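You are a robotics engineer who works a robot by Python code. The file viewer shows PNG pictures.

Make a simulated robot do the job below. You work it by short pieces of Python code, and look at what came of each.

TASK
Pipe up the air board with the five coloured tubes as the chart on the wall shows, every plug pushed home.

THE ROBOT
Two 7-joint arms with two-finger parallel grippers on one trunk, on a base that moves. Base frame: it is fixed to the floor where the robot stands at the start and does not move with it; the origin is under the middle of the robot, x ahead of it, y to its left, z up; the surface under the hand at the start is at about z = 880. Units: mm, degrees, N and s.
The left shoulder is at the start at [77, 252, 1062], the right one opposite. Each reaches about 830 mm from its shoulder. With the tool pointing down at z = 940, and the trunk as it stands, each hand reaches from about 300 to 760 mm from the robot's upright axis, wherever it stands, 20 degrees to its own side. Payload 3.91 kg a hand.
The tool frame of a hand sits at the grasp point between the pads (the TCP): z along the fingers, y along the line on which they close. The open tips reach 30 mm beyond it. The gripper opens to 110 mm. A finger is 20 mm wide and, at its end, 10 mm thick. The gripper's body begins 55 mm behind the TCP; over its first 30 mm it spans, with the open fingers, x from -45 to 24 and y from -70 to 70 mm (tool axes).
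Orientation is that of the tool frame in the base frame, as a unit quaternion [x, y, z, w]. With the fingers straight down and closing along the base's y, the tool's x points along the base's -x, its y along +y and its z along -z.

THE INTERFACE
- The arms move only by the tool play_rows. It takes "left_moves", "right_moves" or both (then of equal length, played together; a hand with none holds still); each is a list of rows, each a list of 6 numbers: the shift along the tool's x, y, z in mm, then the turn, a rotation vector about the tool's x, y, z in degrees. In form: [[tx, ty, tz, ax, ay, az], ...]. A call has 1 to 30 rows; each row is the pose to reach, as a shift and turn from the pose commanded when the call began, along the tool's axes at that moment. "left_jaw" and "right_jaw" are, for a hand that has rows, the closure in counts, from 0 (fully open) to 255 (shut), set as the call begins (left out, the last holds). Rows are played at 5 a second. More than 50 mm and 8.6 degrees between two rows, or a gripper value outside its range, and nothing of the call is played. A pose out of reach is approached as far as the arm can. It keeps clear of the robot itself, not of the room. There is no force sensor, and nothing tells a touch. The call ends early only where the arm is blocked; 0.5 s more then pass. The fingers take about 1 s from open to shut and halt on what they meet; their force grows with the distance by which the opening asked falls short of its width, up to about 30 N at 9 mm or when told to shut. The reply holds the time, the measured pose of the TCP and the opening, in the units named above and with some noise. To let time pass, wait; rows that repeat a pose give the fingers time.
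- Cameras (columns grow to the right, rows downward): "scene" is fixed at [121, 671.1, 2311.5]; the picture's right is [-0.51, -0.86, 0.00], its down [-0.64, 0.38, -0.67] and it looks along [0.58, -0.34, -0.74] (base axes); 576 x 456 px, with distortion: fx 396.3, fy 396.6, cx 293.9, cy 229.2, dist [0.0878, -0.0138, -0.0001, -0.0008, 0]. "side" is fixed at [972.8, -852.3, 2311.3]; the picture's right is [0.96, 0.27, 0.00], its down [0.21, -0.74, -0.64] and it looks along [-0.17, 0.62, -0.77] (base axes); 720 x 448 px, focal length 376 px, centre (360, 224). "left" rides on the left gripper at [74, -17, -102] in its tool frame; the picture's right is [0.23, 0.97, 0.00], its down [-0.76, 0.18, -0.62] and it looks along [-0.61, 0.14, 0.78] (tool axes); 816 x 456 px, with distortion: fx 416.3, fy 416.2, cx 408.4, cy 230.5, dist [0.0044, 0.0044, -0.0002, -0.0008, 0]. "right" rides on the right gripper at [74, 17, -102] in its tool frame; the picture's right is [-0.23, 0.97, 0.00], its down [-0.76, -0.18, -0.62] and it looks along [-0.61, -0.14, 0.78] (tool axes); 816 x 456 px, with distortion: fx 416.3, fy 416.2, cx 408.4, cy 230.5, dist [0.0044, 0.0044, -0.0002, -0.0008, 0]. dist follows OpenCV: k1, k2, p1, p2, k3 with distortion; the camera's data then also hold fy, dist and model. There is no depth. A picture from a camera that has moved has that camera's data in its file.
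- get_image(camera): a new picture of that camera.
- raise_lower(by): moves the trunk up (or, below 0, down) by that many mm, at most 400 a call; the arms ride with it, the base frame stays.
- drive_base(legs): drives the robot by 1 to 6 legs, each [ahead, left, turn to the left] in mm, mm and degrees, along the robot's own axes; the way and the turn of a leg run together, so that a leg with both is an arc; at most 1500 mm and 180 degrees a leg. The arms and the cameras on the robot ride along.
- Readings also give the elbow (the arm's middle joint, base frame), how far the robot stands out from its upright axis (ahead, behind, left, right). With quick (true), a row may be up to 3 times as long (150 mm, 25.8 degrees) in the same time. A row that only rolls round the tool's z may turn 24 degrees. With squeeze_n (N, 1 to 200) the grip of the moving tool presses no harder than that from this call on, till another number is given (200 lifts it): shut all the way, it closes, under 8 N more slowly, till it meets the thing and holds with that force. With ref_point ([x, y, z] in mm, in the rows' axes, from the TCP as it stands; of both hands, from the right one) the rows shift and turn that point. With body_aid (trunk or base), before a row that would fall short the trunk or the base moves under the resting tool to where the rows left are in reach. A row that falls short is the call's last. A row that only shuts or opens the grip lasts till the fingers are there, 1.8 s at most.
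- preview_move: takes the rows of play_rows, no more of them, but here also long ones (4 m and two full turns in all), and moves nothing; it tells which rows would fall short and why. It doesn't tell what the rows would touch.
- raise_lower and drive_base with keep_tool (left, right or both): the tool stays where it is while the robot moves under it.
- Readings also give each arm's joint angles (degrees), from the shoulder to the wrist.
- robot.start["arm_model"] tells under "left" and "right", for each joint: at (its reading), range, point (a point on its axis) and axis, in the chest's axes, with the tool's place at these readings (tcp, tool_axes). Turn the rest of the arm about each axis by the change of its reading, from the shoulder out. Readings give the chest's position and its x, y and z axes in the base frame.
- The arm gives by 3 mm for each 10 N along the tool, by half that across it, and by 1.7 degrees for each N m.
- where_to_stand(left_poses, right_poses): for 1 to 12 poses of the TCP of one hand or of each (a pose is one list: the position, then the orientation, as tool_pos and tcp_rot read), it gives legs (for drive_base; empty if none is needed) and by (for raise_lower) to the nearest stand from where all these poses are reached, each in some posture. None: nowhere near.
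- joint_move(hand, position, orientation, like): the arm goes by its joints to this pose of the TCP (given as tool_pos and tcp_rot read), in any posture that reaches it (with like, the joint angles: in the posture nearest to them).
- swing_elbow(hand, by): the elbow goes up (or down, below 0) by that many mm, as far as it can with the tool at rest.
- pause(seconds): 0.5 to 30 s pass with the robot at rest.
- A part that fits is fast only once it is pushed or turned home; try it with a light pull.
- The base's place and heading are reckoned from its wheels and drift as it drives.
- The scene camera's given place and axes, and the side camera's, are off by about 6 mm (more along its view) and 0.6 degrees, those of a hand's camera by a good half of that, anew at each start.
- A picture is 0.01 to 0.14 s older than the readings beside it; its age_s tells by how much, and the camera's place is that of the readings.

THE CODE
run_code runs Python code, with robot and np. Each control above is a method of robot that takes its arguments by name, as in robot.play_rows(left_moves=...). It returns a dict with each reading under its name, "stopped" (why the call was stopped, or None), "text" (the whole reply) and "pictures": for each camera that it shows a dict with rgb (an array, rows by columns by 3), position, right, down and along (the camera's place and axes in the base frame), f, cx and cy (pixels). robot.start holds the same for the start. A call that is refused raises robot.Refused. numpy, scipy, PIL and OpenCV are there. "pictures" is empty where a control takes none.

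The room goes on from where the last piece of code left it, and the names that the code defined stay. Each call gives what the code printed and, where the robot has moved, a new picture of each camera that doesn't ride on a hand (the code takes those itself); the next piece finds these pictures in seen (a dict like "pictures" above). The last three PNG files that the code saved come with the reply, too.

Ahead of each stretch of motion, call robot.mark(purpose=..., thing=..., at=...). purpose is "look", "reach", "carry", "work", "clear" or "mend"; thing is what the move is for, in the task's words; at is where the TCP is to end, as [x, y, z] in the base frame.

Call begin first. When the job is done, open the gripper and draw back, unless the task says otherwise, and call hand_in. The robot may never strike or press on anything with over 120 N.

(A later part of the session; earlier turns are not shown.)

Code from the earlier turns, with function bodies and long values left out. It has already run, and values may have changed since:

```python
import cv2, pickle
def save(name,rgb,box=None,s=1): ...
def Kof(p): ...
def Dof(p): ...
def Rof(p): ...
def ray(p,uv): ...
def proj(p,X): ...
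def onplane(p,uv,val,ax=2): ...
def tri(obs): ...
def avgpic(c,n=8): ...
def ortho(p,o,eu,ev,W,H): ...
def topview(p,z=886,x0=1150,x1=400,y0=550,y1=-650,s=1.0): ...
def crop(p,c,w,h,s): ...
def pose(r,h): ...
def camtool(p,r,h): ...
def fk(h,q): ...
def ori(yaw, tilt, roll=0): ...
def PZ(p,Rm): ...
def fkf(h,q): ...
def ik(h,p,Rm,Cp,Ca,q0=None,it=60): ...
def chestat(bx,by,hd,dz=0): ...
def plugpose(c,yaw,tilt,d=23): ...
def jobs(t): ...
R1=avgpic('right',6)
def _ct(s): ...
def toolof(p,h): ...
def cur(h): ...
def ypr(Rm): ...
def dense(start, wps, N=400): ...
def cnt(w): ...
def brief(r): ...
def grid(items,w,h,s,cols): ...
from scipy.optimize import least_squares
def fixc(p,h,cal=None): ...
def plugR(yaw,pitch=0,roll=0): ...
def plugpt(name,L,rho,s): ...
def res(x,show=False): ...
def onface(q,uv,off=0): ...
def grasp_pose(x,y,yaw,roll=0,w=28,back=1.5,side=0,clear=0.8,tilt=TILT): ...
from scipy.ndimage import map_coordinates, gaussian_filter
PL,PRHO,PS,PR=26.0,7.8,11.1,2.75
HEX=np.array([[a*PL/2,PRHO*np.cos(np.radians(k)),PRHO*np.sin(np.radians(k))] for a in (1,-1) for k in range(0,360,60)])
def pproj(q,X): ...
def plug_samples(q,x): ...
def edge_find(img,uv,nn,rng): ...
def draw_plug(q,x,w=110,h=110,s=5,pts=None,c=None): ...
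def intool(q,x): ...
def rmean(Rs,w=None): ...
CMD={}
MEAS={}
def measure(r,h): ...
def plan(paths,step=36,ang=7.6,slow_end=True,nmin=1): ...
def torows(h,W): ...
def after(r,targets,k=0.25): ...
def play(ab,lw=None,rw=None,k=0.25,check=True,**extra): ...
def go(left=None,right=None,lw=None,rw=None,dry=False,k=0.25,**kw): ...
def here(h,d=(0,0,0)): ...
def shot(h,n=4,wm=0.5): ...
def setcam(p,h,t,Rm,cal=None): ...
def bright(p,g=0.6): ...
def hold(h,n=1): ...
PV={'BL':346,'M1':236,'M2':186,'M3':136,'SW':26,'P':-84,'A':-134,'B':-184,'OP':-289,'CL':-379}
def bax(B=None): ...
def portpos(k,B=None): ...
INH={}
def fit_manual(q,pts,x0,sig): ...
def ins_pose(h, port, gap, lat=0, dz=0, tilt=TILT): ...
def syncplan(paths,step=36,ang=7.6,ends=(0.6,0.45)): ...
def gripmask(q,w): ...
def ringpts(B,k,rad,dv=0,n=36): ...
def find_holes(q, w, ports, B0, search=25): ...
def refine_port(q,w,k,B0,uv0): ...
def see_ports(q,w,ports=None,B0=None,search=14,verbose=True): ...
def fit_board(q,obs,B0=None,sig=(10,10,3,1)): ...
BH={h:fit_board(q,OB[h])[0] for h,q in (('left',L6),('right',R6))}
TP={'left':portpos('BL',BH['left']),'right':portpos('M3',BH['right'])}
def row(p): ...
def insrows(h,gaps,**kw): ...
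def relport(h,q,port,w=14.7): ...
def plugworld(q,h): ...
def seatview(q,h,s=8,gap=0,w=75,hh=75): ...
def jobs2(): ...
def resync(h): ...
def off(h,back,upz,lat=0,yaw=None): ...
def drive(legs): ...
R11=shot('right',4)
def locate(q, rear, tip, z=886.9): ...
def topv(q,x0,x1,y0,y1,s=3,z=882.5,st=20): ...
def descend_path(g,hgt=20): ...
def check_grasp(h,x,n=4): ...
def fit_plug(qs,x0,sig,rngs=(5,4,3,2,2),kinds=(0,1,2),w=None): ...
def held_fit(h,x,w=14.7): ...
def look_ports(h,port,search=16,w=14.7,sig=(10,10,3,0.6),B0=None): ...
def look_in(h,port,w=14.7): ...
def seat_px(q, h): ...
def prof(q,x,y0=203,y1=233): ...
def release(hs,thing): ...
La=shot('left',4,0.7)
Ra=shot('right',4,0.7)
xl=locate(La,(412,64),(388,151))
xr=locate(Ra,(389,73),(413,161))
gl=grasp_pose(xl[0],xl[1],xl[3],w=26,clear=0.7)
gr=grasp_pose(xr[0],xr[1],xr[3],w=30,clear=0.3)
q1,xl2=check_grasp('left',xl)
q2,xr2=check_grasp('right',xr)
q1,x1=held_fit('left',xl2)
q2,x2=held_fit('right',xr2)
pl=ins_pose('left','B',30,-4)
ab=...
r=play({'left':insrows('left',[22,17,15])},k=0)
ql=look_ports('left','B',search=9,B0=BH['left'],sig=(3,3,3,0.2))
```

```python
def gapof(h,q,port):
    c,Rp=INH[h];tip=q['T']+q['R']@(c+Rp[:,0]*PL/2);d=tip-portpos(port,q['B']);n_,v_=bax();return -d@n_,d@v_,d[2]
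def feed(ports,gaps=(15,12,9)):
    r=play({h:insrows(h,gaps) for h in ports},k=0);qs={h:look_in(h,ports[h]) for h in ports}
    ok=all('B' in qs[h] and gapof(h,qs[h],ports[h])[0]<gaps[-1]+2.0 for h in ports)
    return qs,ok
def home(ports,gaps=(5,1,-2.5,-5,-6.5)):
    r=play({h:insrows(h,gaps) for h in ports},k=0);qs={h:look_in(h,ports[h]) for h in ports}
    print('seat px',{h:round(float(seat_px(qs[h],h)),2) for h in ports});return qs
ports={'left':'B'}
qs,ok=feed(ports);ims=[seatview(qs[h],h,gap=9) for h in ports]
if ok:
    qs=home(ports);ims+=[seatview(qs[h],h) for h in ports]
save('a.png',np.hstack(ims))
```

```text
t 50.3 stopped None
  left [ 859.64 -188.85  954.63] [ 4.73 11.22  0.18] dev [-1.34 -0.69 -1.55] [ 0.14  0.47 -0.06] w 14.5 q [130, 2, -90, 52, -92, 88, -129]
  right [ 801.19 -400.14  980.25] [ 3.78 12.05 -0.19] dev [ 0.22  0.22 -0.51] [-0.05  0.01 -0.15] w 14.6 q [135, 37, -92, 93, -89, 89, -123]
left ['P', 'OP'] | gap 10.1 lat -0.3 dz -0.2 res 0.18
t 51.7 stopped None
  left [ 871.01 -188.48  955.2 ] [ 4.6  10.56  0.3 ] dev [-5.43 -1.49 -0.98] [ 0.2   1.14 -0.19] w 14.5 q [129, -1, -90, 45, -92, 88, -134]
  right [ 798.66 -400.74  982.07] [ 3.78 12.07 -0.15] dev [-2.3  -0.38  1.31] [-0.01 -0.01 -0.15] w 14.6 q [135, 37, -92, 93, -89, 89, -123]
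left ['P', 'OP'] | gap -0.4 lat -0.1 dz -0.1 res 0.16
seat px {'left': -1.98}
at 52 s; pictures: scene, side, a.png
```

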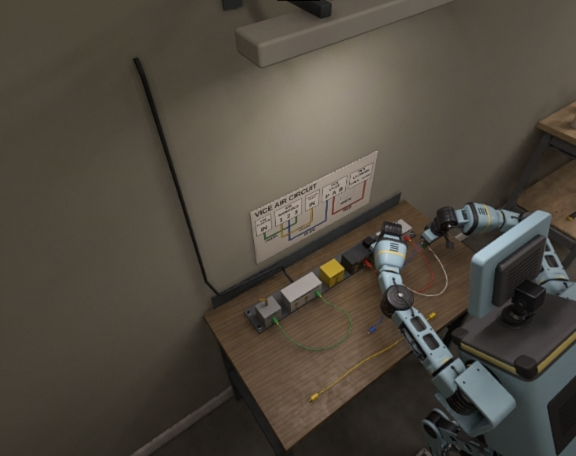

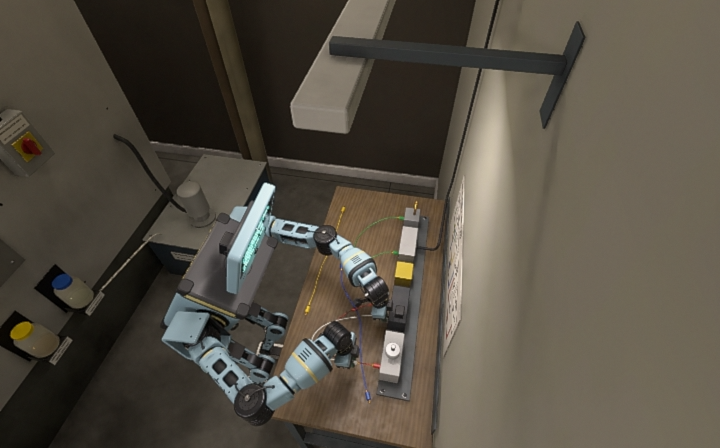

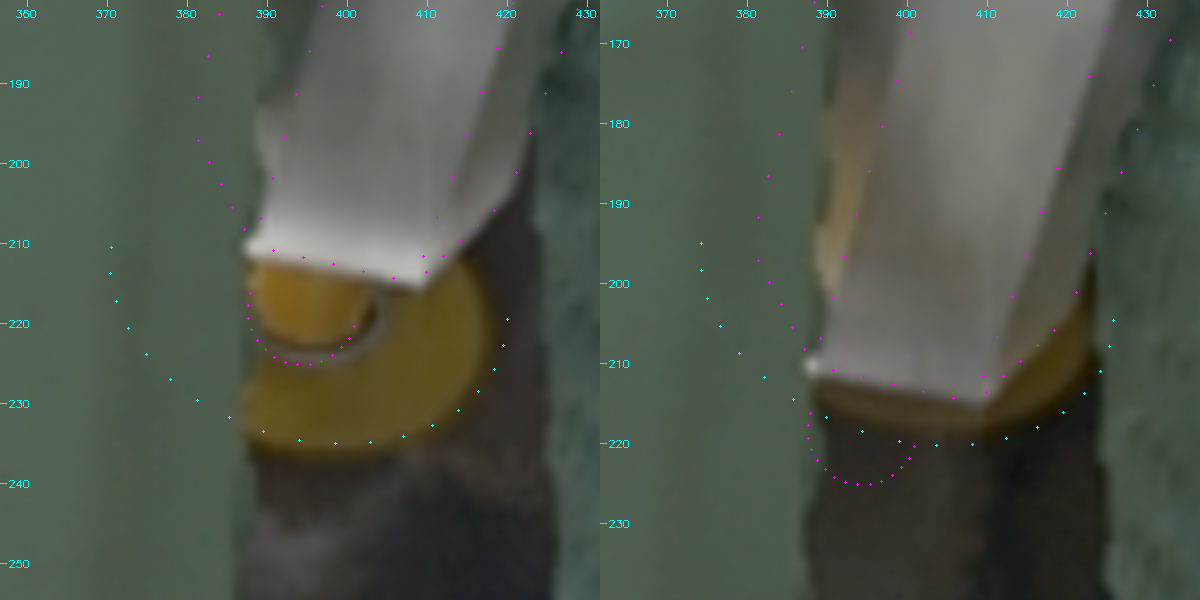

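```python
def pulltest(ports,thing):
    h0=list(ports)[0];robot.mark(purpose='work',thing='light pull on '+thing,at=ins_pose(h0,TP[h0],1.8)[0].tolist())
    r=play({h:insrows(h,[-2,1.8]) for h in ports},k=0);qs={h:look_in(h,ports[h]) for h in ports}
    s={h:round(float(seat_px(qs[h],h)),2) for h in ports};print('seat px under pull',s);return qs,all(v<0.2 for v in s.values())
qs,ok=pulltest(ports,'the white plug in B');im0=seatview(qs['left'],'left')
save('b.png',im0)
assert ok
r=release(['left'],'white tube plug in B')
pr=ins_pose('right','OP',24,4)
ab=syncplan({'left':[off('left',55,4,45,25),((680,-30,975),(85,12,0)),((631,12,958),(103,12,0))],'right':[((803,-385,980),(4,12,0)),((825,-305,962),(4,12,0)),pr]},ends=(0.6,0.35))
robot.mark(purpose='carry',thing='white tube plug to OPEN (left hand goes to the blue plug)',at=pr[0].tolist())
r=play(ab,k=0.7)
qr=look_ports('right','OP');La=shot('left',4,0.7)
save('a.png',np.vstack([La['rgb'],qr['rgb']]))
save('c.png',draw_plug(bright(qr),plugworld(qr,'right'),100,150,5))
```

```text
t 52.4 stopped None
  left [ 870.28 -188.7   955.37] [ 4.67 11.58  0.08] dev [ 2.11 -1.08 -0.81] [ 0.07  0.11 -0.13] w 14.5 q [130, 0, -90, 48, -93, 87, -132]
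  right [ 802.17 -401.87  980.87] [ 3.83 12.   -0.18] dev [ 1.21 -1.51  0.11] [-0.05  0.06 -0.1 ] w 14.6 q [135, 37, -92, 93, -89, 89, -123]
left ['P', 'OP'] | gap -0.2 lat 0.1 dz -0.2 res 0.02
seat px under pull {'left': -1.44}
t 53.7 stopped None
  left [ 856.38 -188.8   977.62] [ 4.81 11.7   0.07] dev [ 0.18 -0.28 -2.56] [ 0.07 -0.01  0.02] w 30.8 q [132, 2, -90, 53, -92, 89, -129]
  right [ 801.47 -400.45  981.48] [ 3.77 12.09 -0.11] dev [ 0.51 -0.09  0.72] [ 0.03 -0.02 -0.16] w 14.6 q [135, 37, -92, 93, -89, 89, -123]
t 56.9 stopped None
  left [628.14  11.08 957.3 ] [103.09  11.94   0.01] dev [-2.86 -0.92 -0.7 ] [-0.06 -0.    0.09] w 30.8 q [140, 46, -98, 117, -79, 101, -12]
  right [ 851.12 -291.18  957.33] [ 4.29 12.04 -0.18] dev [-0.07 -1.14  1.46] [-0.16 -0.22  0.29] w 14.6 q [133, 16, -95, 70, -90, 85, -126]
right ['OP'] B [874.99  -2.72 930.84   4.29] sd [4.4  0.46 2.81 0.58] | gap 23.5 lat 3.2 dz 1.2 res 0.0
at 57 s; pictures: scene, side, b.png, a.png, c.png
```

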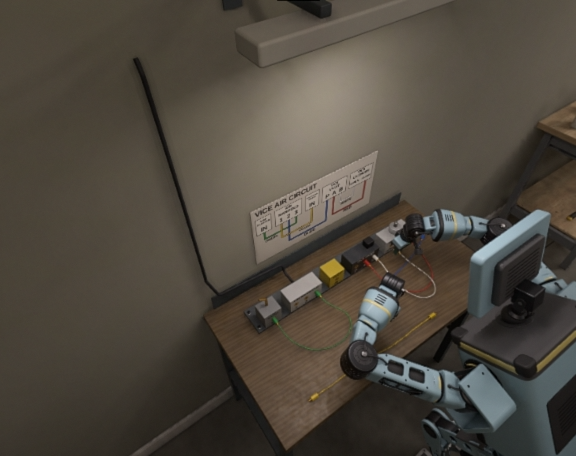

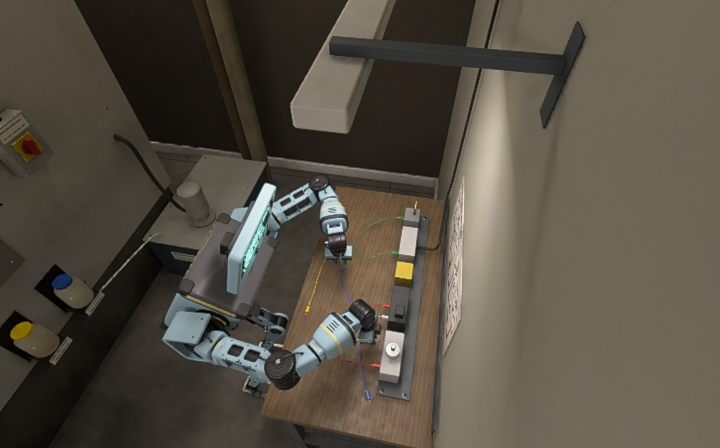

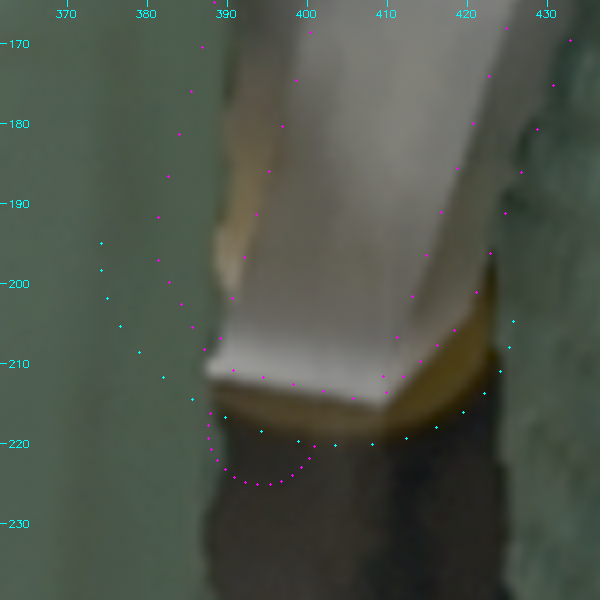

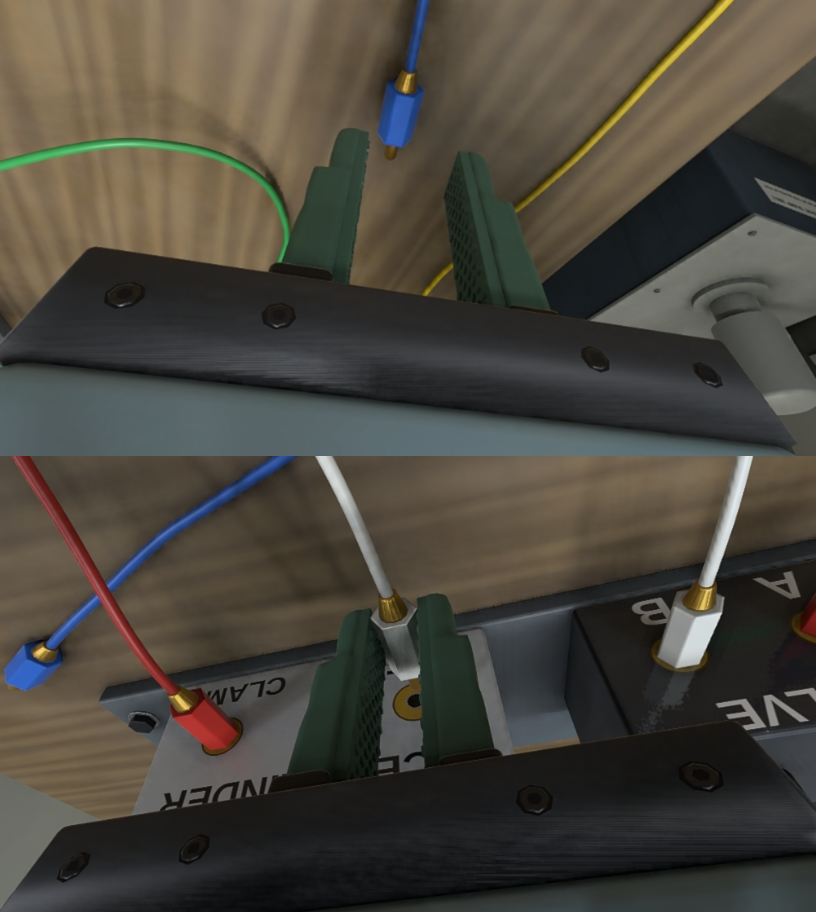

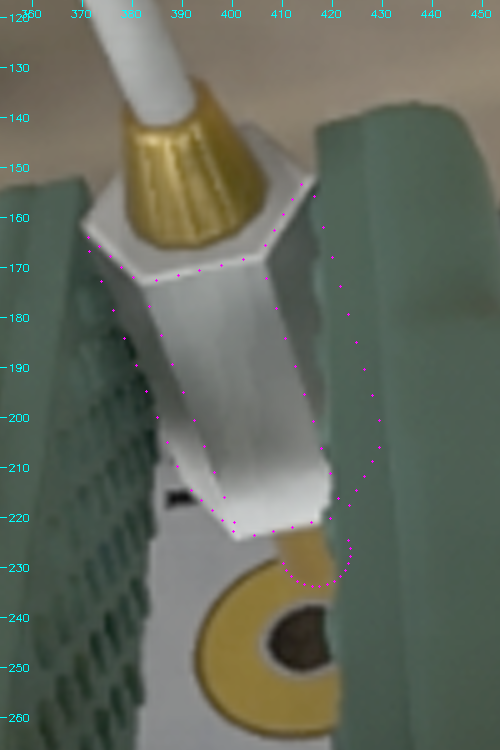

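```python
PLUGGED={'BL','M3','A','CL','B'}
def plugmask(q,B,held=None):
    m=np.zeros((456,816),np.uint8);n_,v_=bax(B);Rp=plugR(B[3])
    def fill(X):
        if ((X-q['position'])@q['along']).min()<15: return
        uv=pproj(q,X)
        if np.abs(uv).max()<3000: cv2.fillConvexPoly(m,cv2.convexHull(uv.round().astype(np.int32)),1)
    for k in PLUGGED: fill(portpos(k,B)-n_*13+(HEX*[1,1.05,1.08])@Rp.T)
    if held:
        c,Rh=INH[held];fill(q['T']+(c+(HEX*[1,1.03,1.03])@Rh.T)@q['R'].T)
        fill(q['T']+(c+(HEX*[0.55,0.4,0.45]+[20,0,0])@Rh.T)@q['R'].T)
    return cv2.dilate(m,np.ones((3,3),np.uint8))
def fit_rings(q,B0,sig,held=None,w=14.7,rngs=(5,4,3,2,2),show=False):
    img=gaussian_filter(np.sqrt(q['rgb'].astype(float))*16,(0.6,0.6,0));B=B0.copy();gm=gripmask(q,w)
    rgb=gaussian_filter(q['rgb'].astype(float),(0.7,0.7,0));br=(rgb[...,0]-rgb[...,2])/(rgb.sum(2)+20)
    for rng in rngs:
        m=gm|plugmask(q,B,held);ob=[]
        for k in PV:
            if (portpos(k,B)-q['position'])@q['along']<40: continue
            c=pproj(q,portpos(k,B))[0]
            if not(-20<c[0]<836 and -20<c[1]<476): continue
            for rad in ((10.15,) if k in PLUGGED else (10.15,3.37)):
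                if rad<5 and rng>3: continue
                P_,T_=ringpts(B,k,rad,n=48 if rad>5 else 16);uv=pproj(q,P_);t=pproj(q,P_+0.1*T_)-uv;t/=np.linalg.norm(t,axis=1,keepdims=True);nn=np.c_[t[:,1],-t[:,0]]
                o,ok,sg=edge_find(img,uv,nn,rng);ii=np.round(uv).astype(int)
                ok&=(ii[:,0]>3)&(ii[:,0]<812)&(ii[:,1]>3)&(ii[:,1]<452);ok[ok]&=m[ii[ok,1],ii[ok,0]]==0;ok&=sg>4
                if ok.sum()>3: ob.append((k,rad,48 if rad>5 else 16,ok,(uv+nn*o[:,None])[ok],nn[ok]))
        def f(B):
            o=np.concatenate([((pproj(q,ringpts(B,k,rad,n=n)[0][ok])-e)*nn).sum(1) for k,rad,n,ok,e,nn in ob])/0.5
            return np.r_[np.sign(o)*np.sqrt(np.log1p(o*o))*0.6,(B-B0)/np.array(sig)]
        s=least_squares(f,B);B=s.x
    sd=np.sqrt(np.diag(np.linalg.inv(s.jac.T@s.jac)))
    return B,sd,{k:int(ok.sum()) for k,rad,n,ok,e,nn in ob if rad>5}
def ringview(q,B,ks,s=6,w=66,hh=66):
    ims=[]
    for k in ks:
        c=pproj(q,portpos(k,B))[0];im=crop(bright(q),c,w,hh,s).copy();o=np.array([int(c[0]-w/2),int(c[1]-hh/2)])
        for uv in pproj(q,ringpts(B,k,10.15)[0]): cv2.circle(im,tuple(np.round((uv-o)*s+(s-1)/2).astype(int).tolist()),1,(0,255,255),-1)
        ims.append(im)
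    return np.hstack(ims)
def look2(h,port,B0=None,sig=(3,3,3,0.3),update=True,q=None):
    if q is None: q=shot(h,5,0.0);q=setcam(q,h,CMD[h][0],MEAS[h][1])
    B,sd,n=fit_rings(q,BH[h] if B0 is None else B0,sig,held=h);q['B']=B;q['n']=n
    print(h,n,'B',B,'sd',sd,'| gap %.1f lat %.1f dz %.1f'%gapof(h,q,port))
    if update: BH[h]=B;TP[h]=portpos(port,B)
    return q
qr=look2('right','OP',q=qr)
save('a.png',ringview(qr,qr['B'],['CL','OP','B']))
xl=locate(La,(409,71),(391,157));print(xl)
```

```text
right {'A': 15, 'B': 22, 'OP': 21, 'CL': 30} B [875.8   -2.53 930.93   4.13] sd [0.31 0.09 0.1  0.07] | gap 23.5 lat 3.0 dz 1.1
[629.27  25.07 886.9  103.97   0.15  -0.66]
at 57 s; pictures: a.png
```

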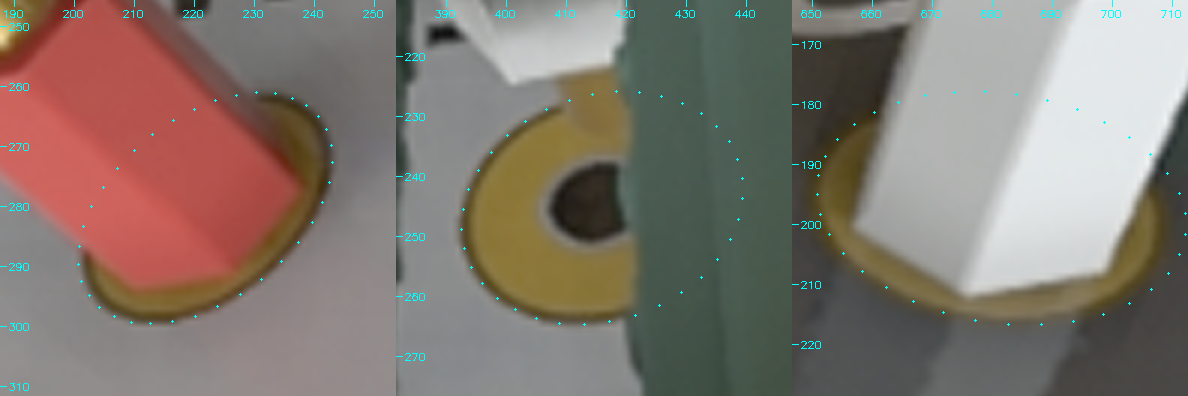

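```python
def look_in(h,port,w=14.7): return look2(h,port,update=False,sig=(3,3,3,0.15))
def insert(ports,thing):
    h0=list(ports)[0];robot.mark(purpose='work',thing=thing,at=ins_pose(h0,TP[h0],0)[0].tolist())
    play({h:insrows(h,[19,15.5]) for h in ports},k=0)
    qs={h:look2(h,ports[h],sig=(2,2,2,0.15)) for h in ports};rows_=[[seatview(qs[h],h,s=5,gap=15.5) for h in ports]]
    qs,ok=feed(ports,(14,11.5,9));rows_.append([seatview(qs[h],h,s=5,gap=9) for h in ports])
    if ok: qs=home(ports);rows_.append([seatview(qs[h],h,s=5) for h in ports])
    save('a.png',np.hstack([np.vstack(x) for x in rows_]));return qs,ok
ports={'right':'OP'}
qs,ok=insert(ports,'white tube plug into OPEN')
```

```text
t 57.6 stopped None
  left [628.54  11.24 957.59] [103.01  11.94   0.11] dev [-0.46 -0.11  0.08] [-0.04  0.1  -0.05] w 30.8 q [140, 46, -98, 117, -79, 101, -12]
  right [ 860.79 -292.24  955.28] [ 3.78 11.6   0.11] dev [ 1.35  0.99 -0.62] [ 0.09  0.24 -0.22] w 14.6 q [132, 15, -95, 67, -89, 85, -127]
right {'B': 22, 'OP': 17, 'CL': 31} B [875.45  -3.69 931.71   4.21] sd [0.36 0.1  0.12 0.07] | gap 15.6 lat 1.1 dz -0.9
t 58.6 stopped None
  left [628.45  11.48 957.58] [103.01  11.93   0.11] dev [-0.55  0.13  0.07] [-0.05  0.09 -0.05] w 30.8 q [140, 46, -98, 117, -79, 101, -12]
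  right [ 866.33 -293.47  955.62] [ 3.98 11.49  0.26] dev [ 0.35  0.42 -1.05] [ 0.24  0.36 -0.02] w 14.6 q [132, 14, -95, 65, -89, 85, -129]
right {'B': 25, 'OP': 14, 'CL': 32} B [875.48  -3.15 932.38   4.22] sd [0.33 0.11 0.14 0.07] | gap 9.3 lat -0.4 dz -0.8
t 59.9 stopped None
  left [627.53  11.59 958.43] [103.03  11.91  -0.09] dev [-1.47  0.24  0.92] [-0.02 -0.1  -0.04] w 30.8 q [140, 46, -98, 117, -79, 101, -12]
  right [ 876.52 -292.56  955.7 ] [ 4.03 10.82 -0.03] dev [-4.91  0.16 -0.97] [-0.1   1.01  0.03] w 14.6 q [131, 12, -94, 59, -89, 85, -133]
right {'B': 22, 'CL': 21} B [876.29  -4.1  932.74   4.44] sd [0.45 0.17 0.2  0.09] | gap -4.1 lat 0.5 dz -1.4
seat px {'right': -0.51}
at 60 s; pictures: scene, side, a.png
```

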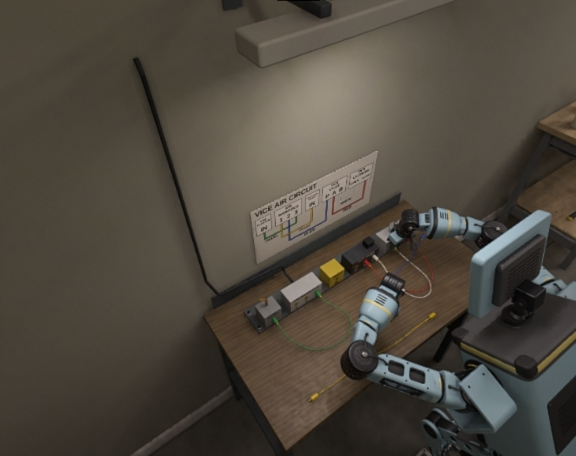

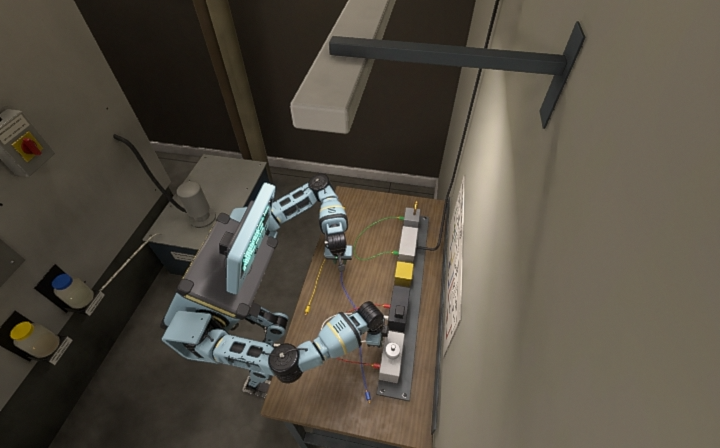

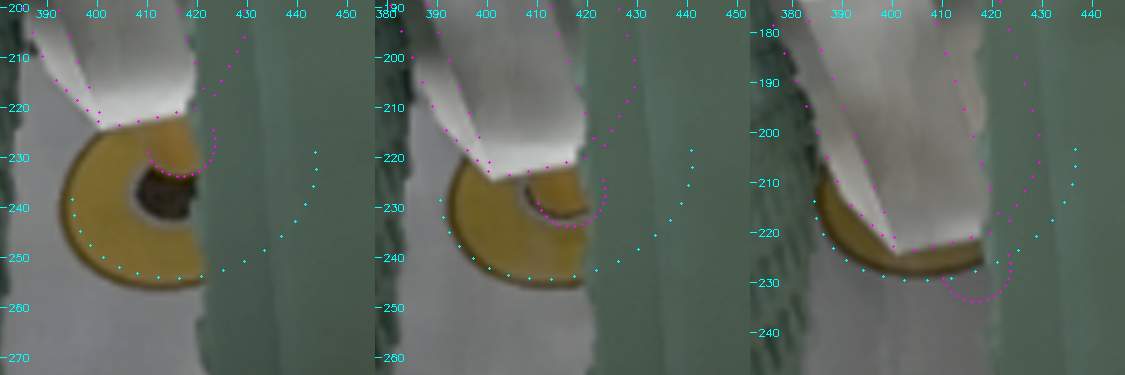

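```python
qs,ok=pulltest(ports,'the white plug in OPEN');print(ok)
print('plate corner top',onplane(R11,[(1138/1.5,185/1.5),(1224/1.5,174/1.5)],896),'bottom',onplane(R11,[(1120/1.5,168/1.5)],880.1))
def onface2(q,uv,B):
    n_,v_=bax(B);d=ray(q,uv);t=((B[:3]-q['position'])@n_)/(d@n_);X=q['position']+d*t[:,None];return np.c_[X,(X-B[:3])@v_]
print(onface2(fixc(R1,'right'),[(54.5,322),(4,378)],np.array([876.7,0,929.8,4.1])))
q=qs['right']
save('a.png',np.hstack([seatview(q,'right',s=6),crop(bright(q),(110,230),225,225,2)]))
save('b.png',topv(R11,960,780,-400,-560,s=4,z=887))
S5=avgpic('scene',6);D5=avgpic('side',6)
save('c.png',np.vstack([topview(S5,x0=1000,x1=450),topview(D5,x0=1000,x1=450)]))
```

```text
t 60.6 stopped None
  left [629.64  11.72 957.34] [102.97  11.9    0.13] dev [ 0.64  0.36 -0.17] [-0.08  0.1  -0.09] w 30.8 q [140, 46, -98, 117, -79, 101, -12]
  right [ 875.85 -292.7   954.91] [ 3.98 11.82  0.31] dev [ 2.7   0.64 -1.76] [ 0.31  0.03 -0.02] w 14.6 q [132, 13, -94, 62, -89, 84, -131]
right {'B': 24, 'OP': 6, 'CL': 31} B [871.86  -3.47 932.55   4.31] sd [0.34 0.14 0.14 0.07] | gap -1.3 lat -0.4 dz -0.9
seat px under pull {'right': 0.06}
True
plate corner top [[ 907.39 -459.9   896.  ]
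 [ 934.3  -461.65  896.  ]] bottom [[ 912.55 -465.35  880.1 ]]
[[ 905.97 -408.3   894.38 -409.34]
 [ 906.14 -410.73  940.43 -411.78]]
at 61 s; pictures: scene, side, a.png, b.png, c.png
```

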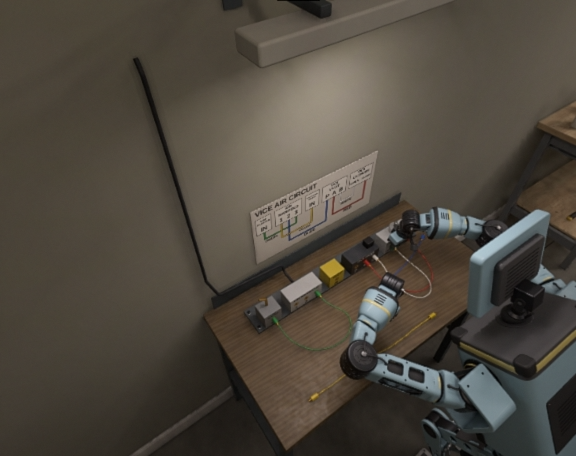

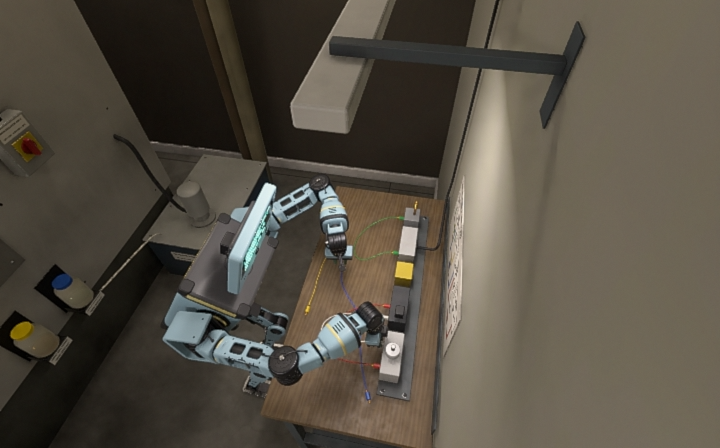

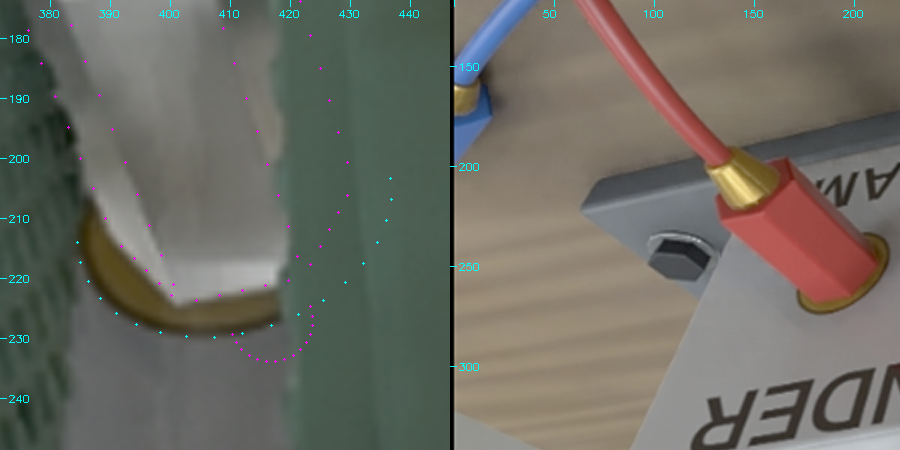

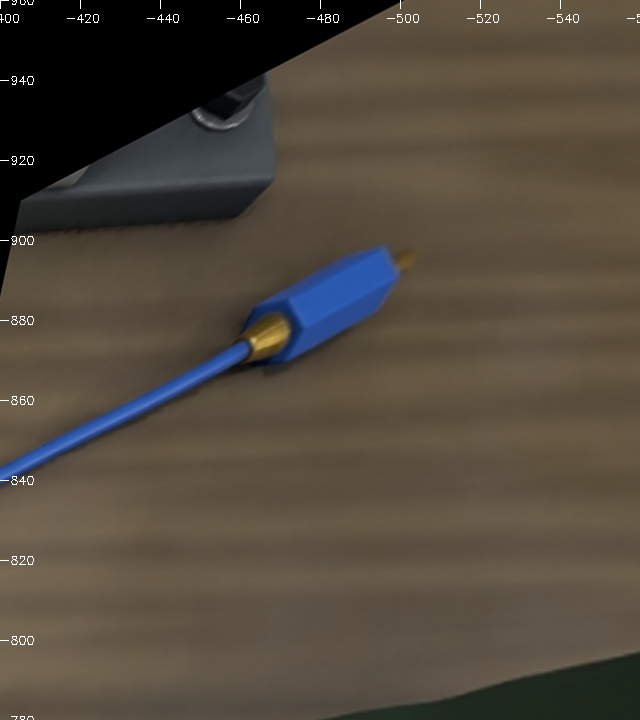

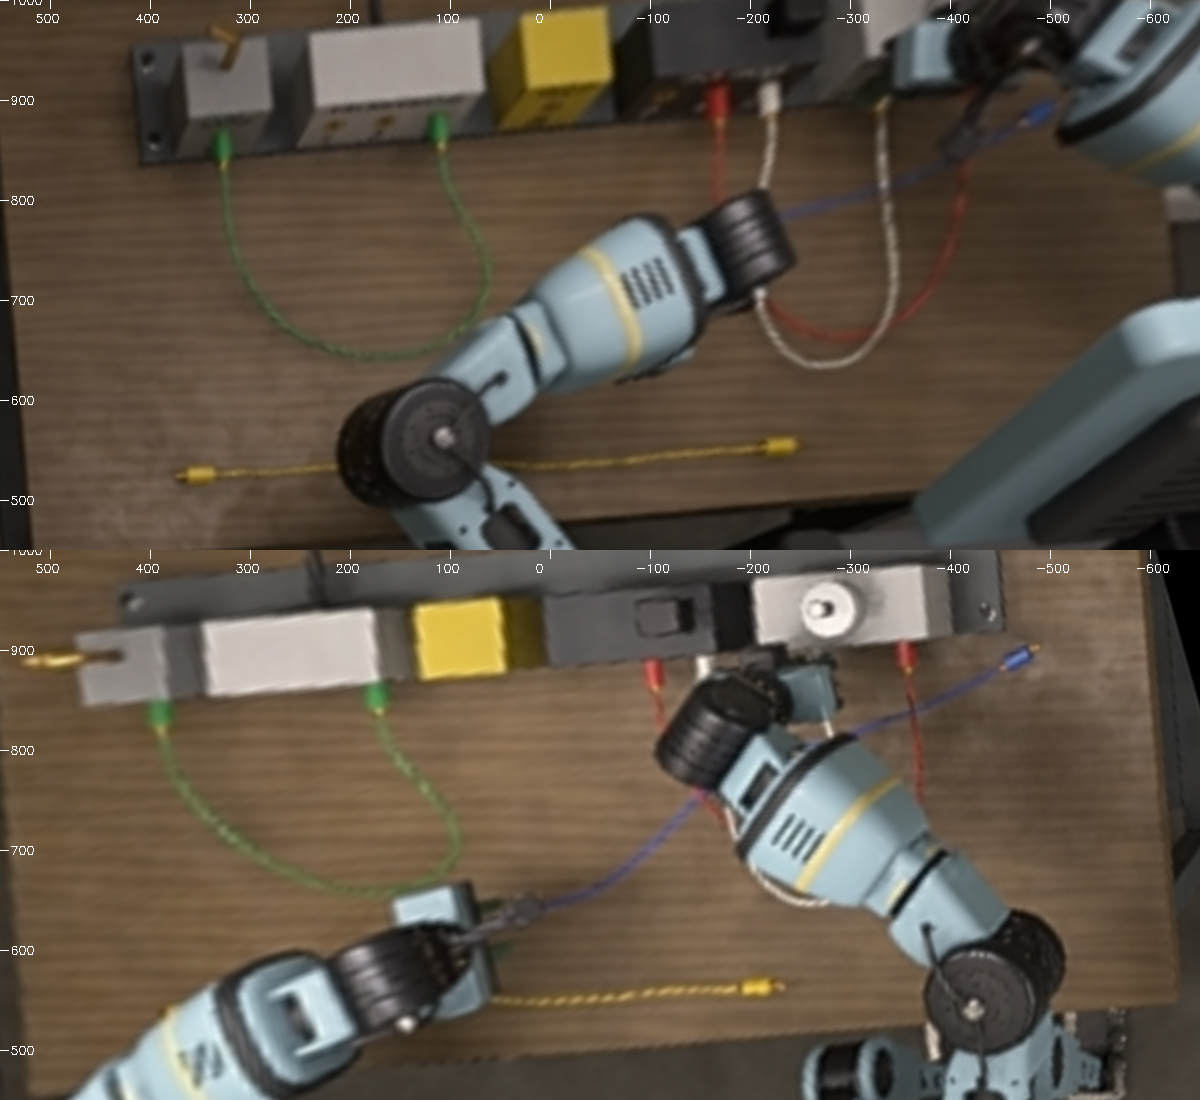

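```python
J=jobs2()
for bx in (160,175,190):
    s=''
    for by in (0,30,60):
        Cp,Ca=chestat(bx,by,4.4,0);s+=' |y%4d:'%by
        for h,(p,Rm) in J['B'][2:]+J['Y']:
            q,e,mg,pts=ik(h,p,Rm,Cp,Ca,it=40);s+=' %2d(%3d)'%(mg,q[3]) if e<2 else '   x%02d  '%min(e,99)
    print(bx,s)
r=release(['right'],'white tube plug in OPEN')
g=grasp_pose(882.7,-478.7,-68,roll=3,w=27,side=-1.5,clear=0.3);print(g)
robot.mark(purpose='reach',thing='right plug of the blue tube',at=g[0].tolist())
r=go(right=[((848,-370,984),(-25,12,0)),((866,-455,978),(-60,12,2)),((874,-472,960),(-68,12,3))],rw=27,k=0.7)
Ra=shot('right',4,0.7)
save('a.png',Ra['rgb'],None,1.5)
```

```text
160  |y   0: 27( 51) 25( 52) 13(130) 11(132) 27( 55) 18( 32) |y  30: 27( 48) 25( 55) 12(131)  9(134) 27( 54) 24( 42) |y  60: 27( 45) 25( 58) 12(131)  9(134) 27( 52) 25( 48)
175  |y   0: 26( 58) 25( 59) 10(133)  8(135) 26( 61) 22( 43) |y  30: 26( 56) 25( 62)  9(134)  6(137) 26( 60) 25( 50) |y  60: 26( 53) 25( 64)  9(134)  6(137) 26( 59) 25( 55)
190  |y   0: 26( 64) 25( 65)  7(136)  5(138) 26( 67) 25( 50) |y  30: 26( 62) 25( 67)  6(137)  3(140) 26( 66) 25( 56) |y  60: 26( 59) 25( 70)  6(137)  3(140) 26( 65) 25( 61)
t 61.9 stopped None
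  left [629.08  10.69 957.95] [103.    11.92   0.07] dev [ 0.08 -0.66  0.44] [-0.05  0.05 -0.07] w 30.8 q [140, 46, -98, 117, -79, 101, -12]
  right [ 859.52 -295.01  979.58] [ 3.94 11.69 -0.1 ] dev [-1.67 -0.77 -1.09] [-0.11  0.13 -0.06] w 30.5 q [134, 15, -94, 66, -88, 87, -128]
(array([ 877.46, -473.32,  912.52]), (-68, 12, 3), np.float64(26.227082210167872))
t 64.6 stopped None
  left [629.08  10.75 957.96] [103.    11.92   0.07] dev [ 0.05 -0.34  0.27] [-0.03  0.03 -0.04] w 30.8 q [140, 46, -98, 117, -79, 101, -12]
  right [ 874.72 -473.26  959.24] [-67.95  11.67   2.82] dev [ 0.72 -1.26 -0.76] [0.24 0.3  0.07] w 27.4 q [134, 31, -98, 68, -92, 94, -71]
at 65 s; pictures: scene, side, a.png
```

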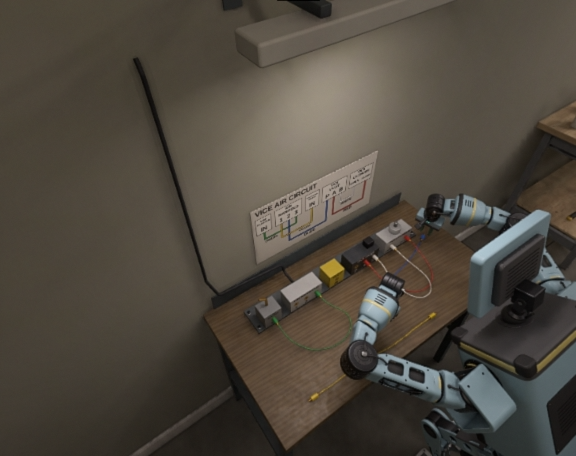

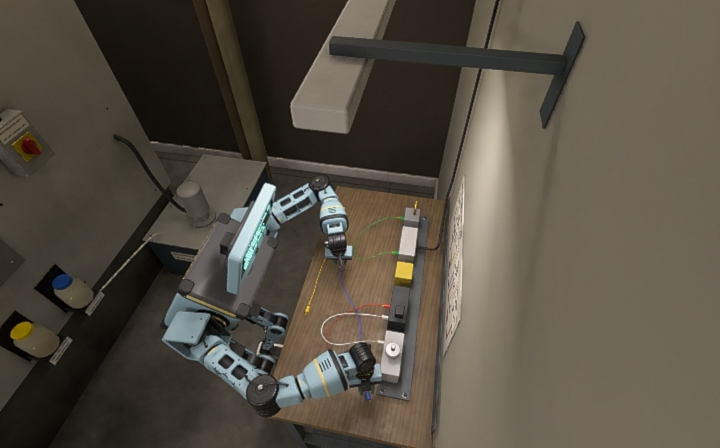

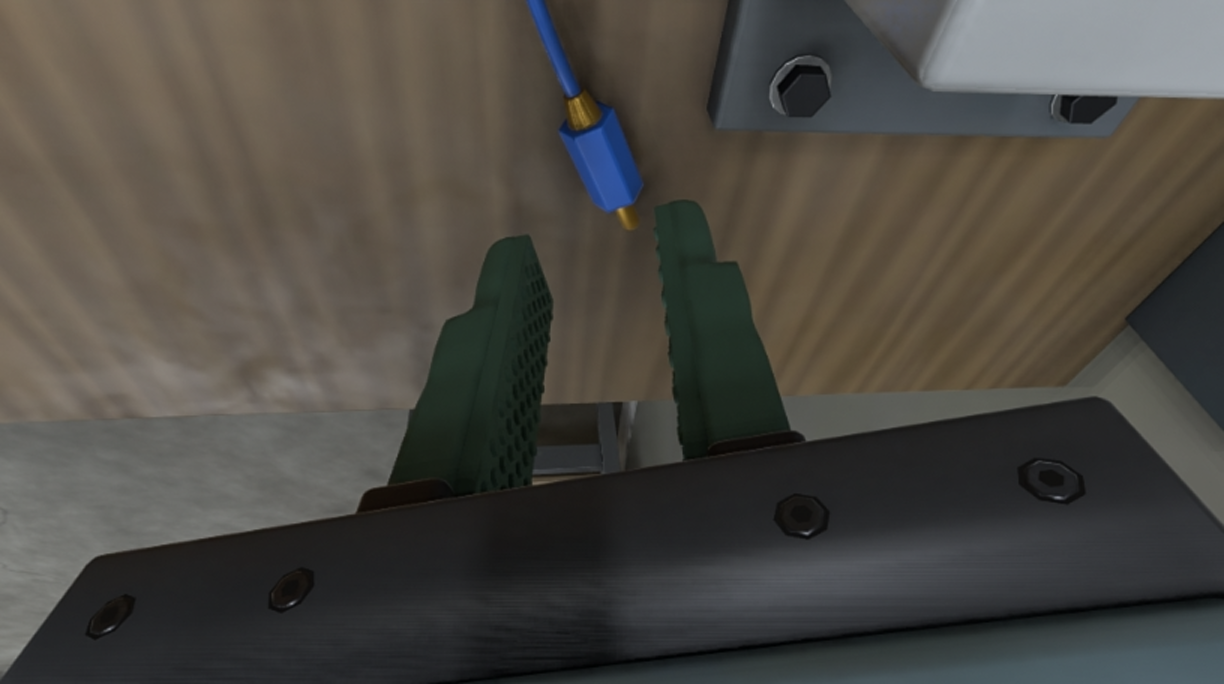

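```python
La=shot('left',4,0.7)
xl=locate(La,(409,71),(391,157));xr=locate(Ra,(383,63),(421,151));print(xl,xr)
corner=onplane(Ra,[(921/1.5,89/1.5),(1224/1.5,97/1.5)],970.5);pc=onplane(Ra,[(716/1.5,128/1.5)],896);print(corner,pc)
gl=grasp_pose(xl[0],xl[1],xl[3],w=30,clear=0.6);gr=grasp_pose(xr[0],xr[1],-68,roll=3,w=27,side=-1.5,clear=0.2)
Rm=ori(*gr[1]);ct=(corner-gr[0])@Rm;print('block corner in tool frame at grasp',ct,'plate corner',(pc-gr[0])@Rm)
assert ct[0,0]>29
robot.mark(purpose='reach',thing='blue tube plugs',at=gr[0].tolist())
r=go(left=descend_path(gl),right=descend_path(gr),step=20,k=0.4)
q1,xl2=check_grasp('left',xl);q2,xr2=check_grasp('right',xr)
save('a.png',np.hstack([draw_plug(bright(q1),xl2,150,130,4),draw_plug(bright(q2),xr2,150,130,4)]))
save('b.png',q2['rgb'])
```

```text
[629.37  24.73 886.9  103.73   0.14  -0.42] [ 882.47 -478.79  886.9   -60.92   -0.02   -0.03]
[[ 906.95 -413.64  970.5 ]
 [ 950.5  -410.51  970.5 ]] [[ 909.6  -461.55  896.  ]]
block corner in tool frame at grasp [[ 31.82  52.91 -63.39]
 [ 19.15  94.4  -58.47]] plate corner [[ 2.69 33.54 18.03]]
t 65.7 stopped None
  left [630.37  17.34 911.88] [103.51  11.95   0.09] dev [-0.61 -0.79  0.09] [-0.07  0.08 -0.22] w 30.8 q [135, 47, -101, 118, -85, 96, -12]
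  right [ 877.79 -472.77  912.3 ] [-67.84  12.05   3.15] dev [ 0.55  0.65 -0.12] [ 0.01 -0.16  0.15] w 27.3 q [129, 31, -99, 70, -94, 89, -69]
left plug [628.74  25.17 886.91 105.04   0.34  -0.7 ] in tool [-2.54 -0.15 26.05] yaw off 1.5 tip clearance 0.7
right plug [ 883.27 -479.34  886.9   -61.23   -0.04    0.15] in tool [-2.57  1.35 26.65] yaw off 6.6 tip clearance 1.2
at 66 s; pictures: scene, side, a.png, b.png
```

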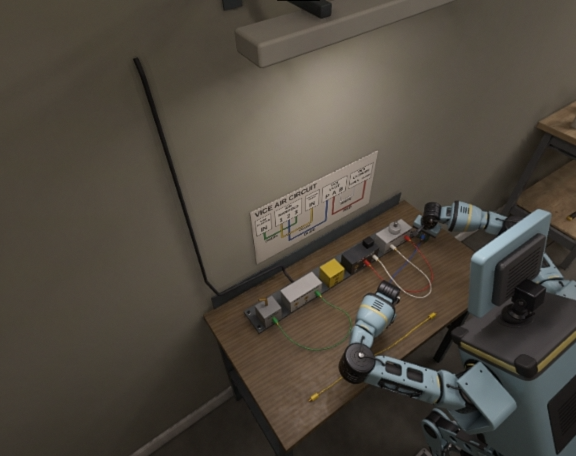

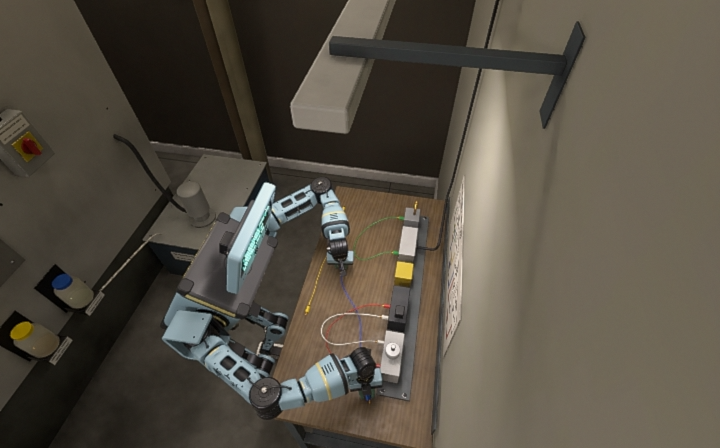

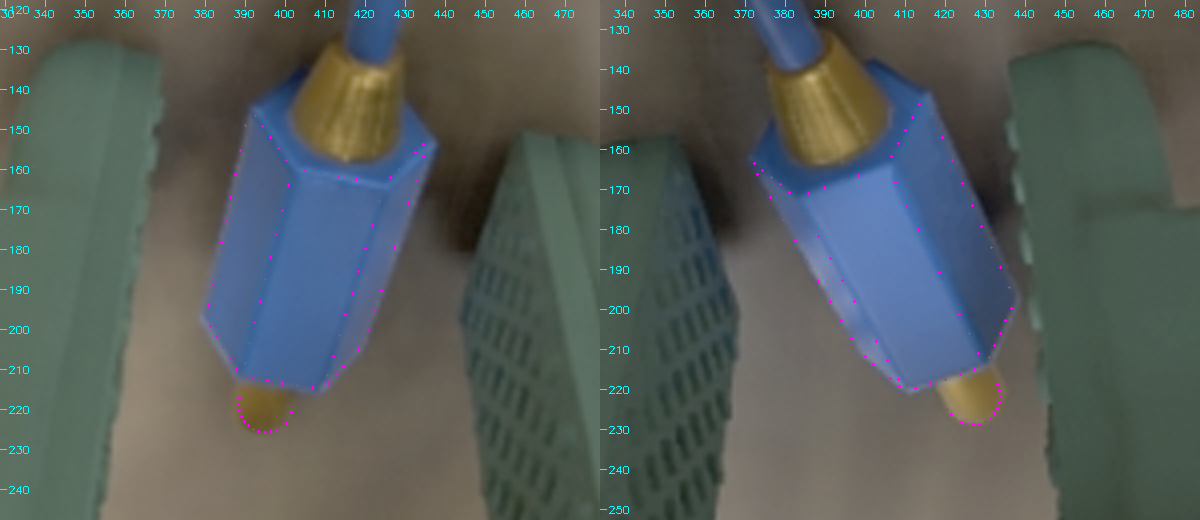

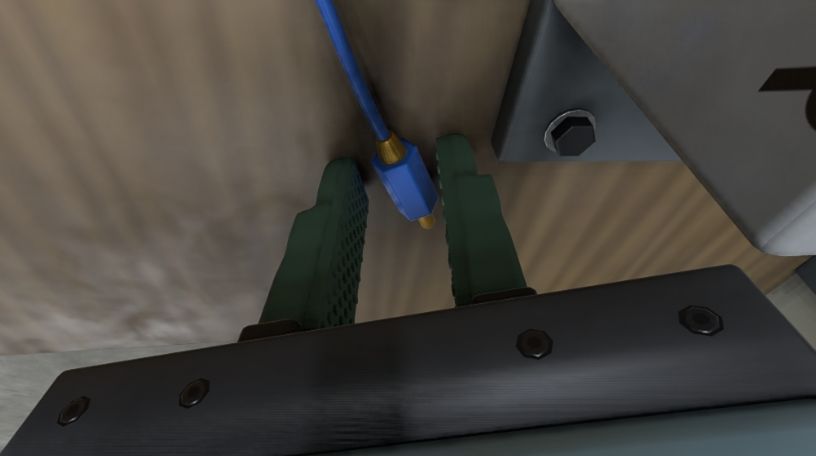

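```python
r=play({'left':hold('left'),'right':hold('right')},lw=0,rw=0)
q1,x1=held_fit('left',xl2);q2,x2=held_fit('right',xr2)
assert 13<r['left_width']<16 and 13<r['right_width']<16
save('b.png',np.hstack([draw_plug(bright(q1),x1,100,120,5),draw_plug(bright(q2),x2,100,120,5)]))
ab=syncplan({'left':[((629,15,921),(106,12,0)),((616,42,927),(101,12,0)),((596,76,940),(92,12,0)),((592,82,990),(86,12,0))],
 'right':[((858,-479,924),(-71,12,2)),((755,-487,929),(-80,12,0)),((600,-468,942),(-88,12,0)),((588,-460,990),(-84,12,0))]},step=30,ends=(0.4,0.5))
def plugc(h,v): return v[:3]+ori(*v[3:])@INH[h][0]
print(len(ab['left']),np.round([np.linalg.norm(plugc('left',a)-plugc('right',b)) for a,b in zip(ab['left'],ab['right'])]))
assert max(np.linalg.norm(plugc('left',a)-plugc('right',b)) for a,b in zip(ab['left'],ab['right']))<567
robot.mark(purpose='carry',thing='blue tube, out from under the other loops',at=[588,-460,990])
r=play(ab,k=0.7)
S6=avgpic('scene',6);D6=avgpic('side',6)
save('a.png',np.hstack([crop(S6,(395,290),150,130,4),crop(D6,(350,330),150,130,4)]))
```

```text
t 66.5 stopped None
  left [630.62  17.86 911.1 ] [103.51  11.95   0.04] dev [-0.11  0.04 -0.73] [-0.03 -0.   -0.13] w 14.5 q [135, 47, -101, 118, -85, 96, -12]
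  right [ 877.05 -472.62  911.65] [-67.82  12.06   3.16] dev [-0.41  0.55 -0.72] [ 0.   -0.11  0.11] w 14.4 q [129, 31, -99, 70, -94, 89, -69]
left held [628.45  26.05 886.9  103.91   0.09  -2.  ] in tool [-3.25  0.2  25.59] [-0.98  0.01  0.21]
right held [ 881.28 -480.1   886.9   -68.01   -0.03   -2.83] in tool [-2.99 -0.3  26.14] [-0.98 -0.    0.21]
13 [564. 559. 559. 562. 564. 563. 562. 561. 561. 561. 561. 560. 559.]
t 69.7 stopped None
  left [593.63  83.78 991.56] [86.32 12.02  0.3 ] dev [1.63 1.78 1.56] [0.04 0.3  0.32] w 14.5 q [144, 61, -96, 124, -80, 105, -36]
  right [ 588.55 -457.49  990.14] [-84.32  12.02  -0.34] dev [0.55 2.51 0.14] [-0.06  0.34 -0.32] w 14.4 q [144, 50, -93, 132, -72, 103, -10]
at 70 s; pictures: scene, side, b.png, a.png
```

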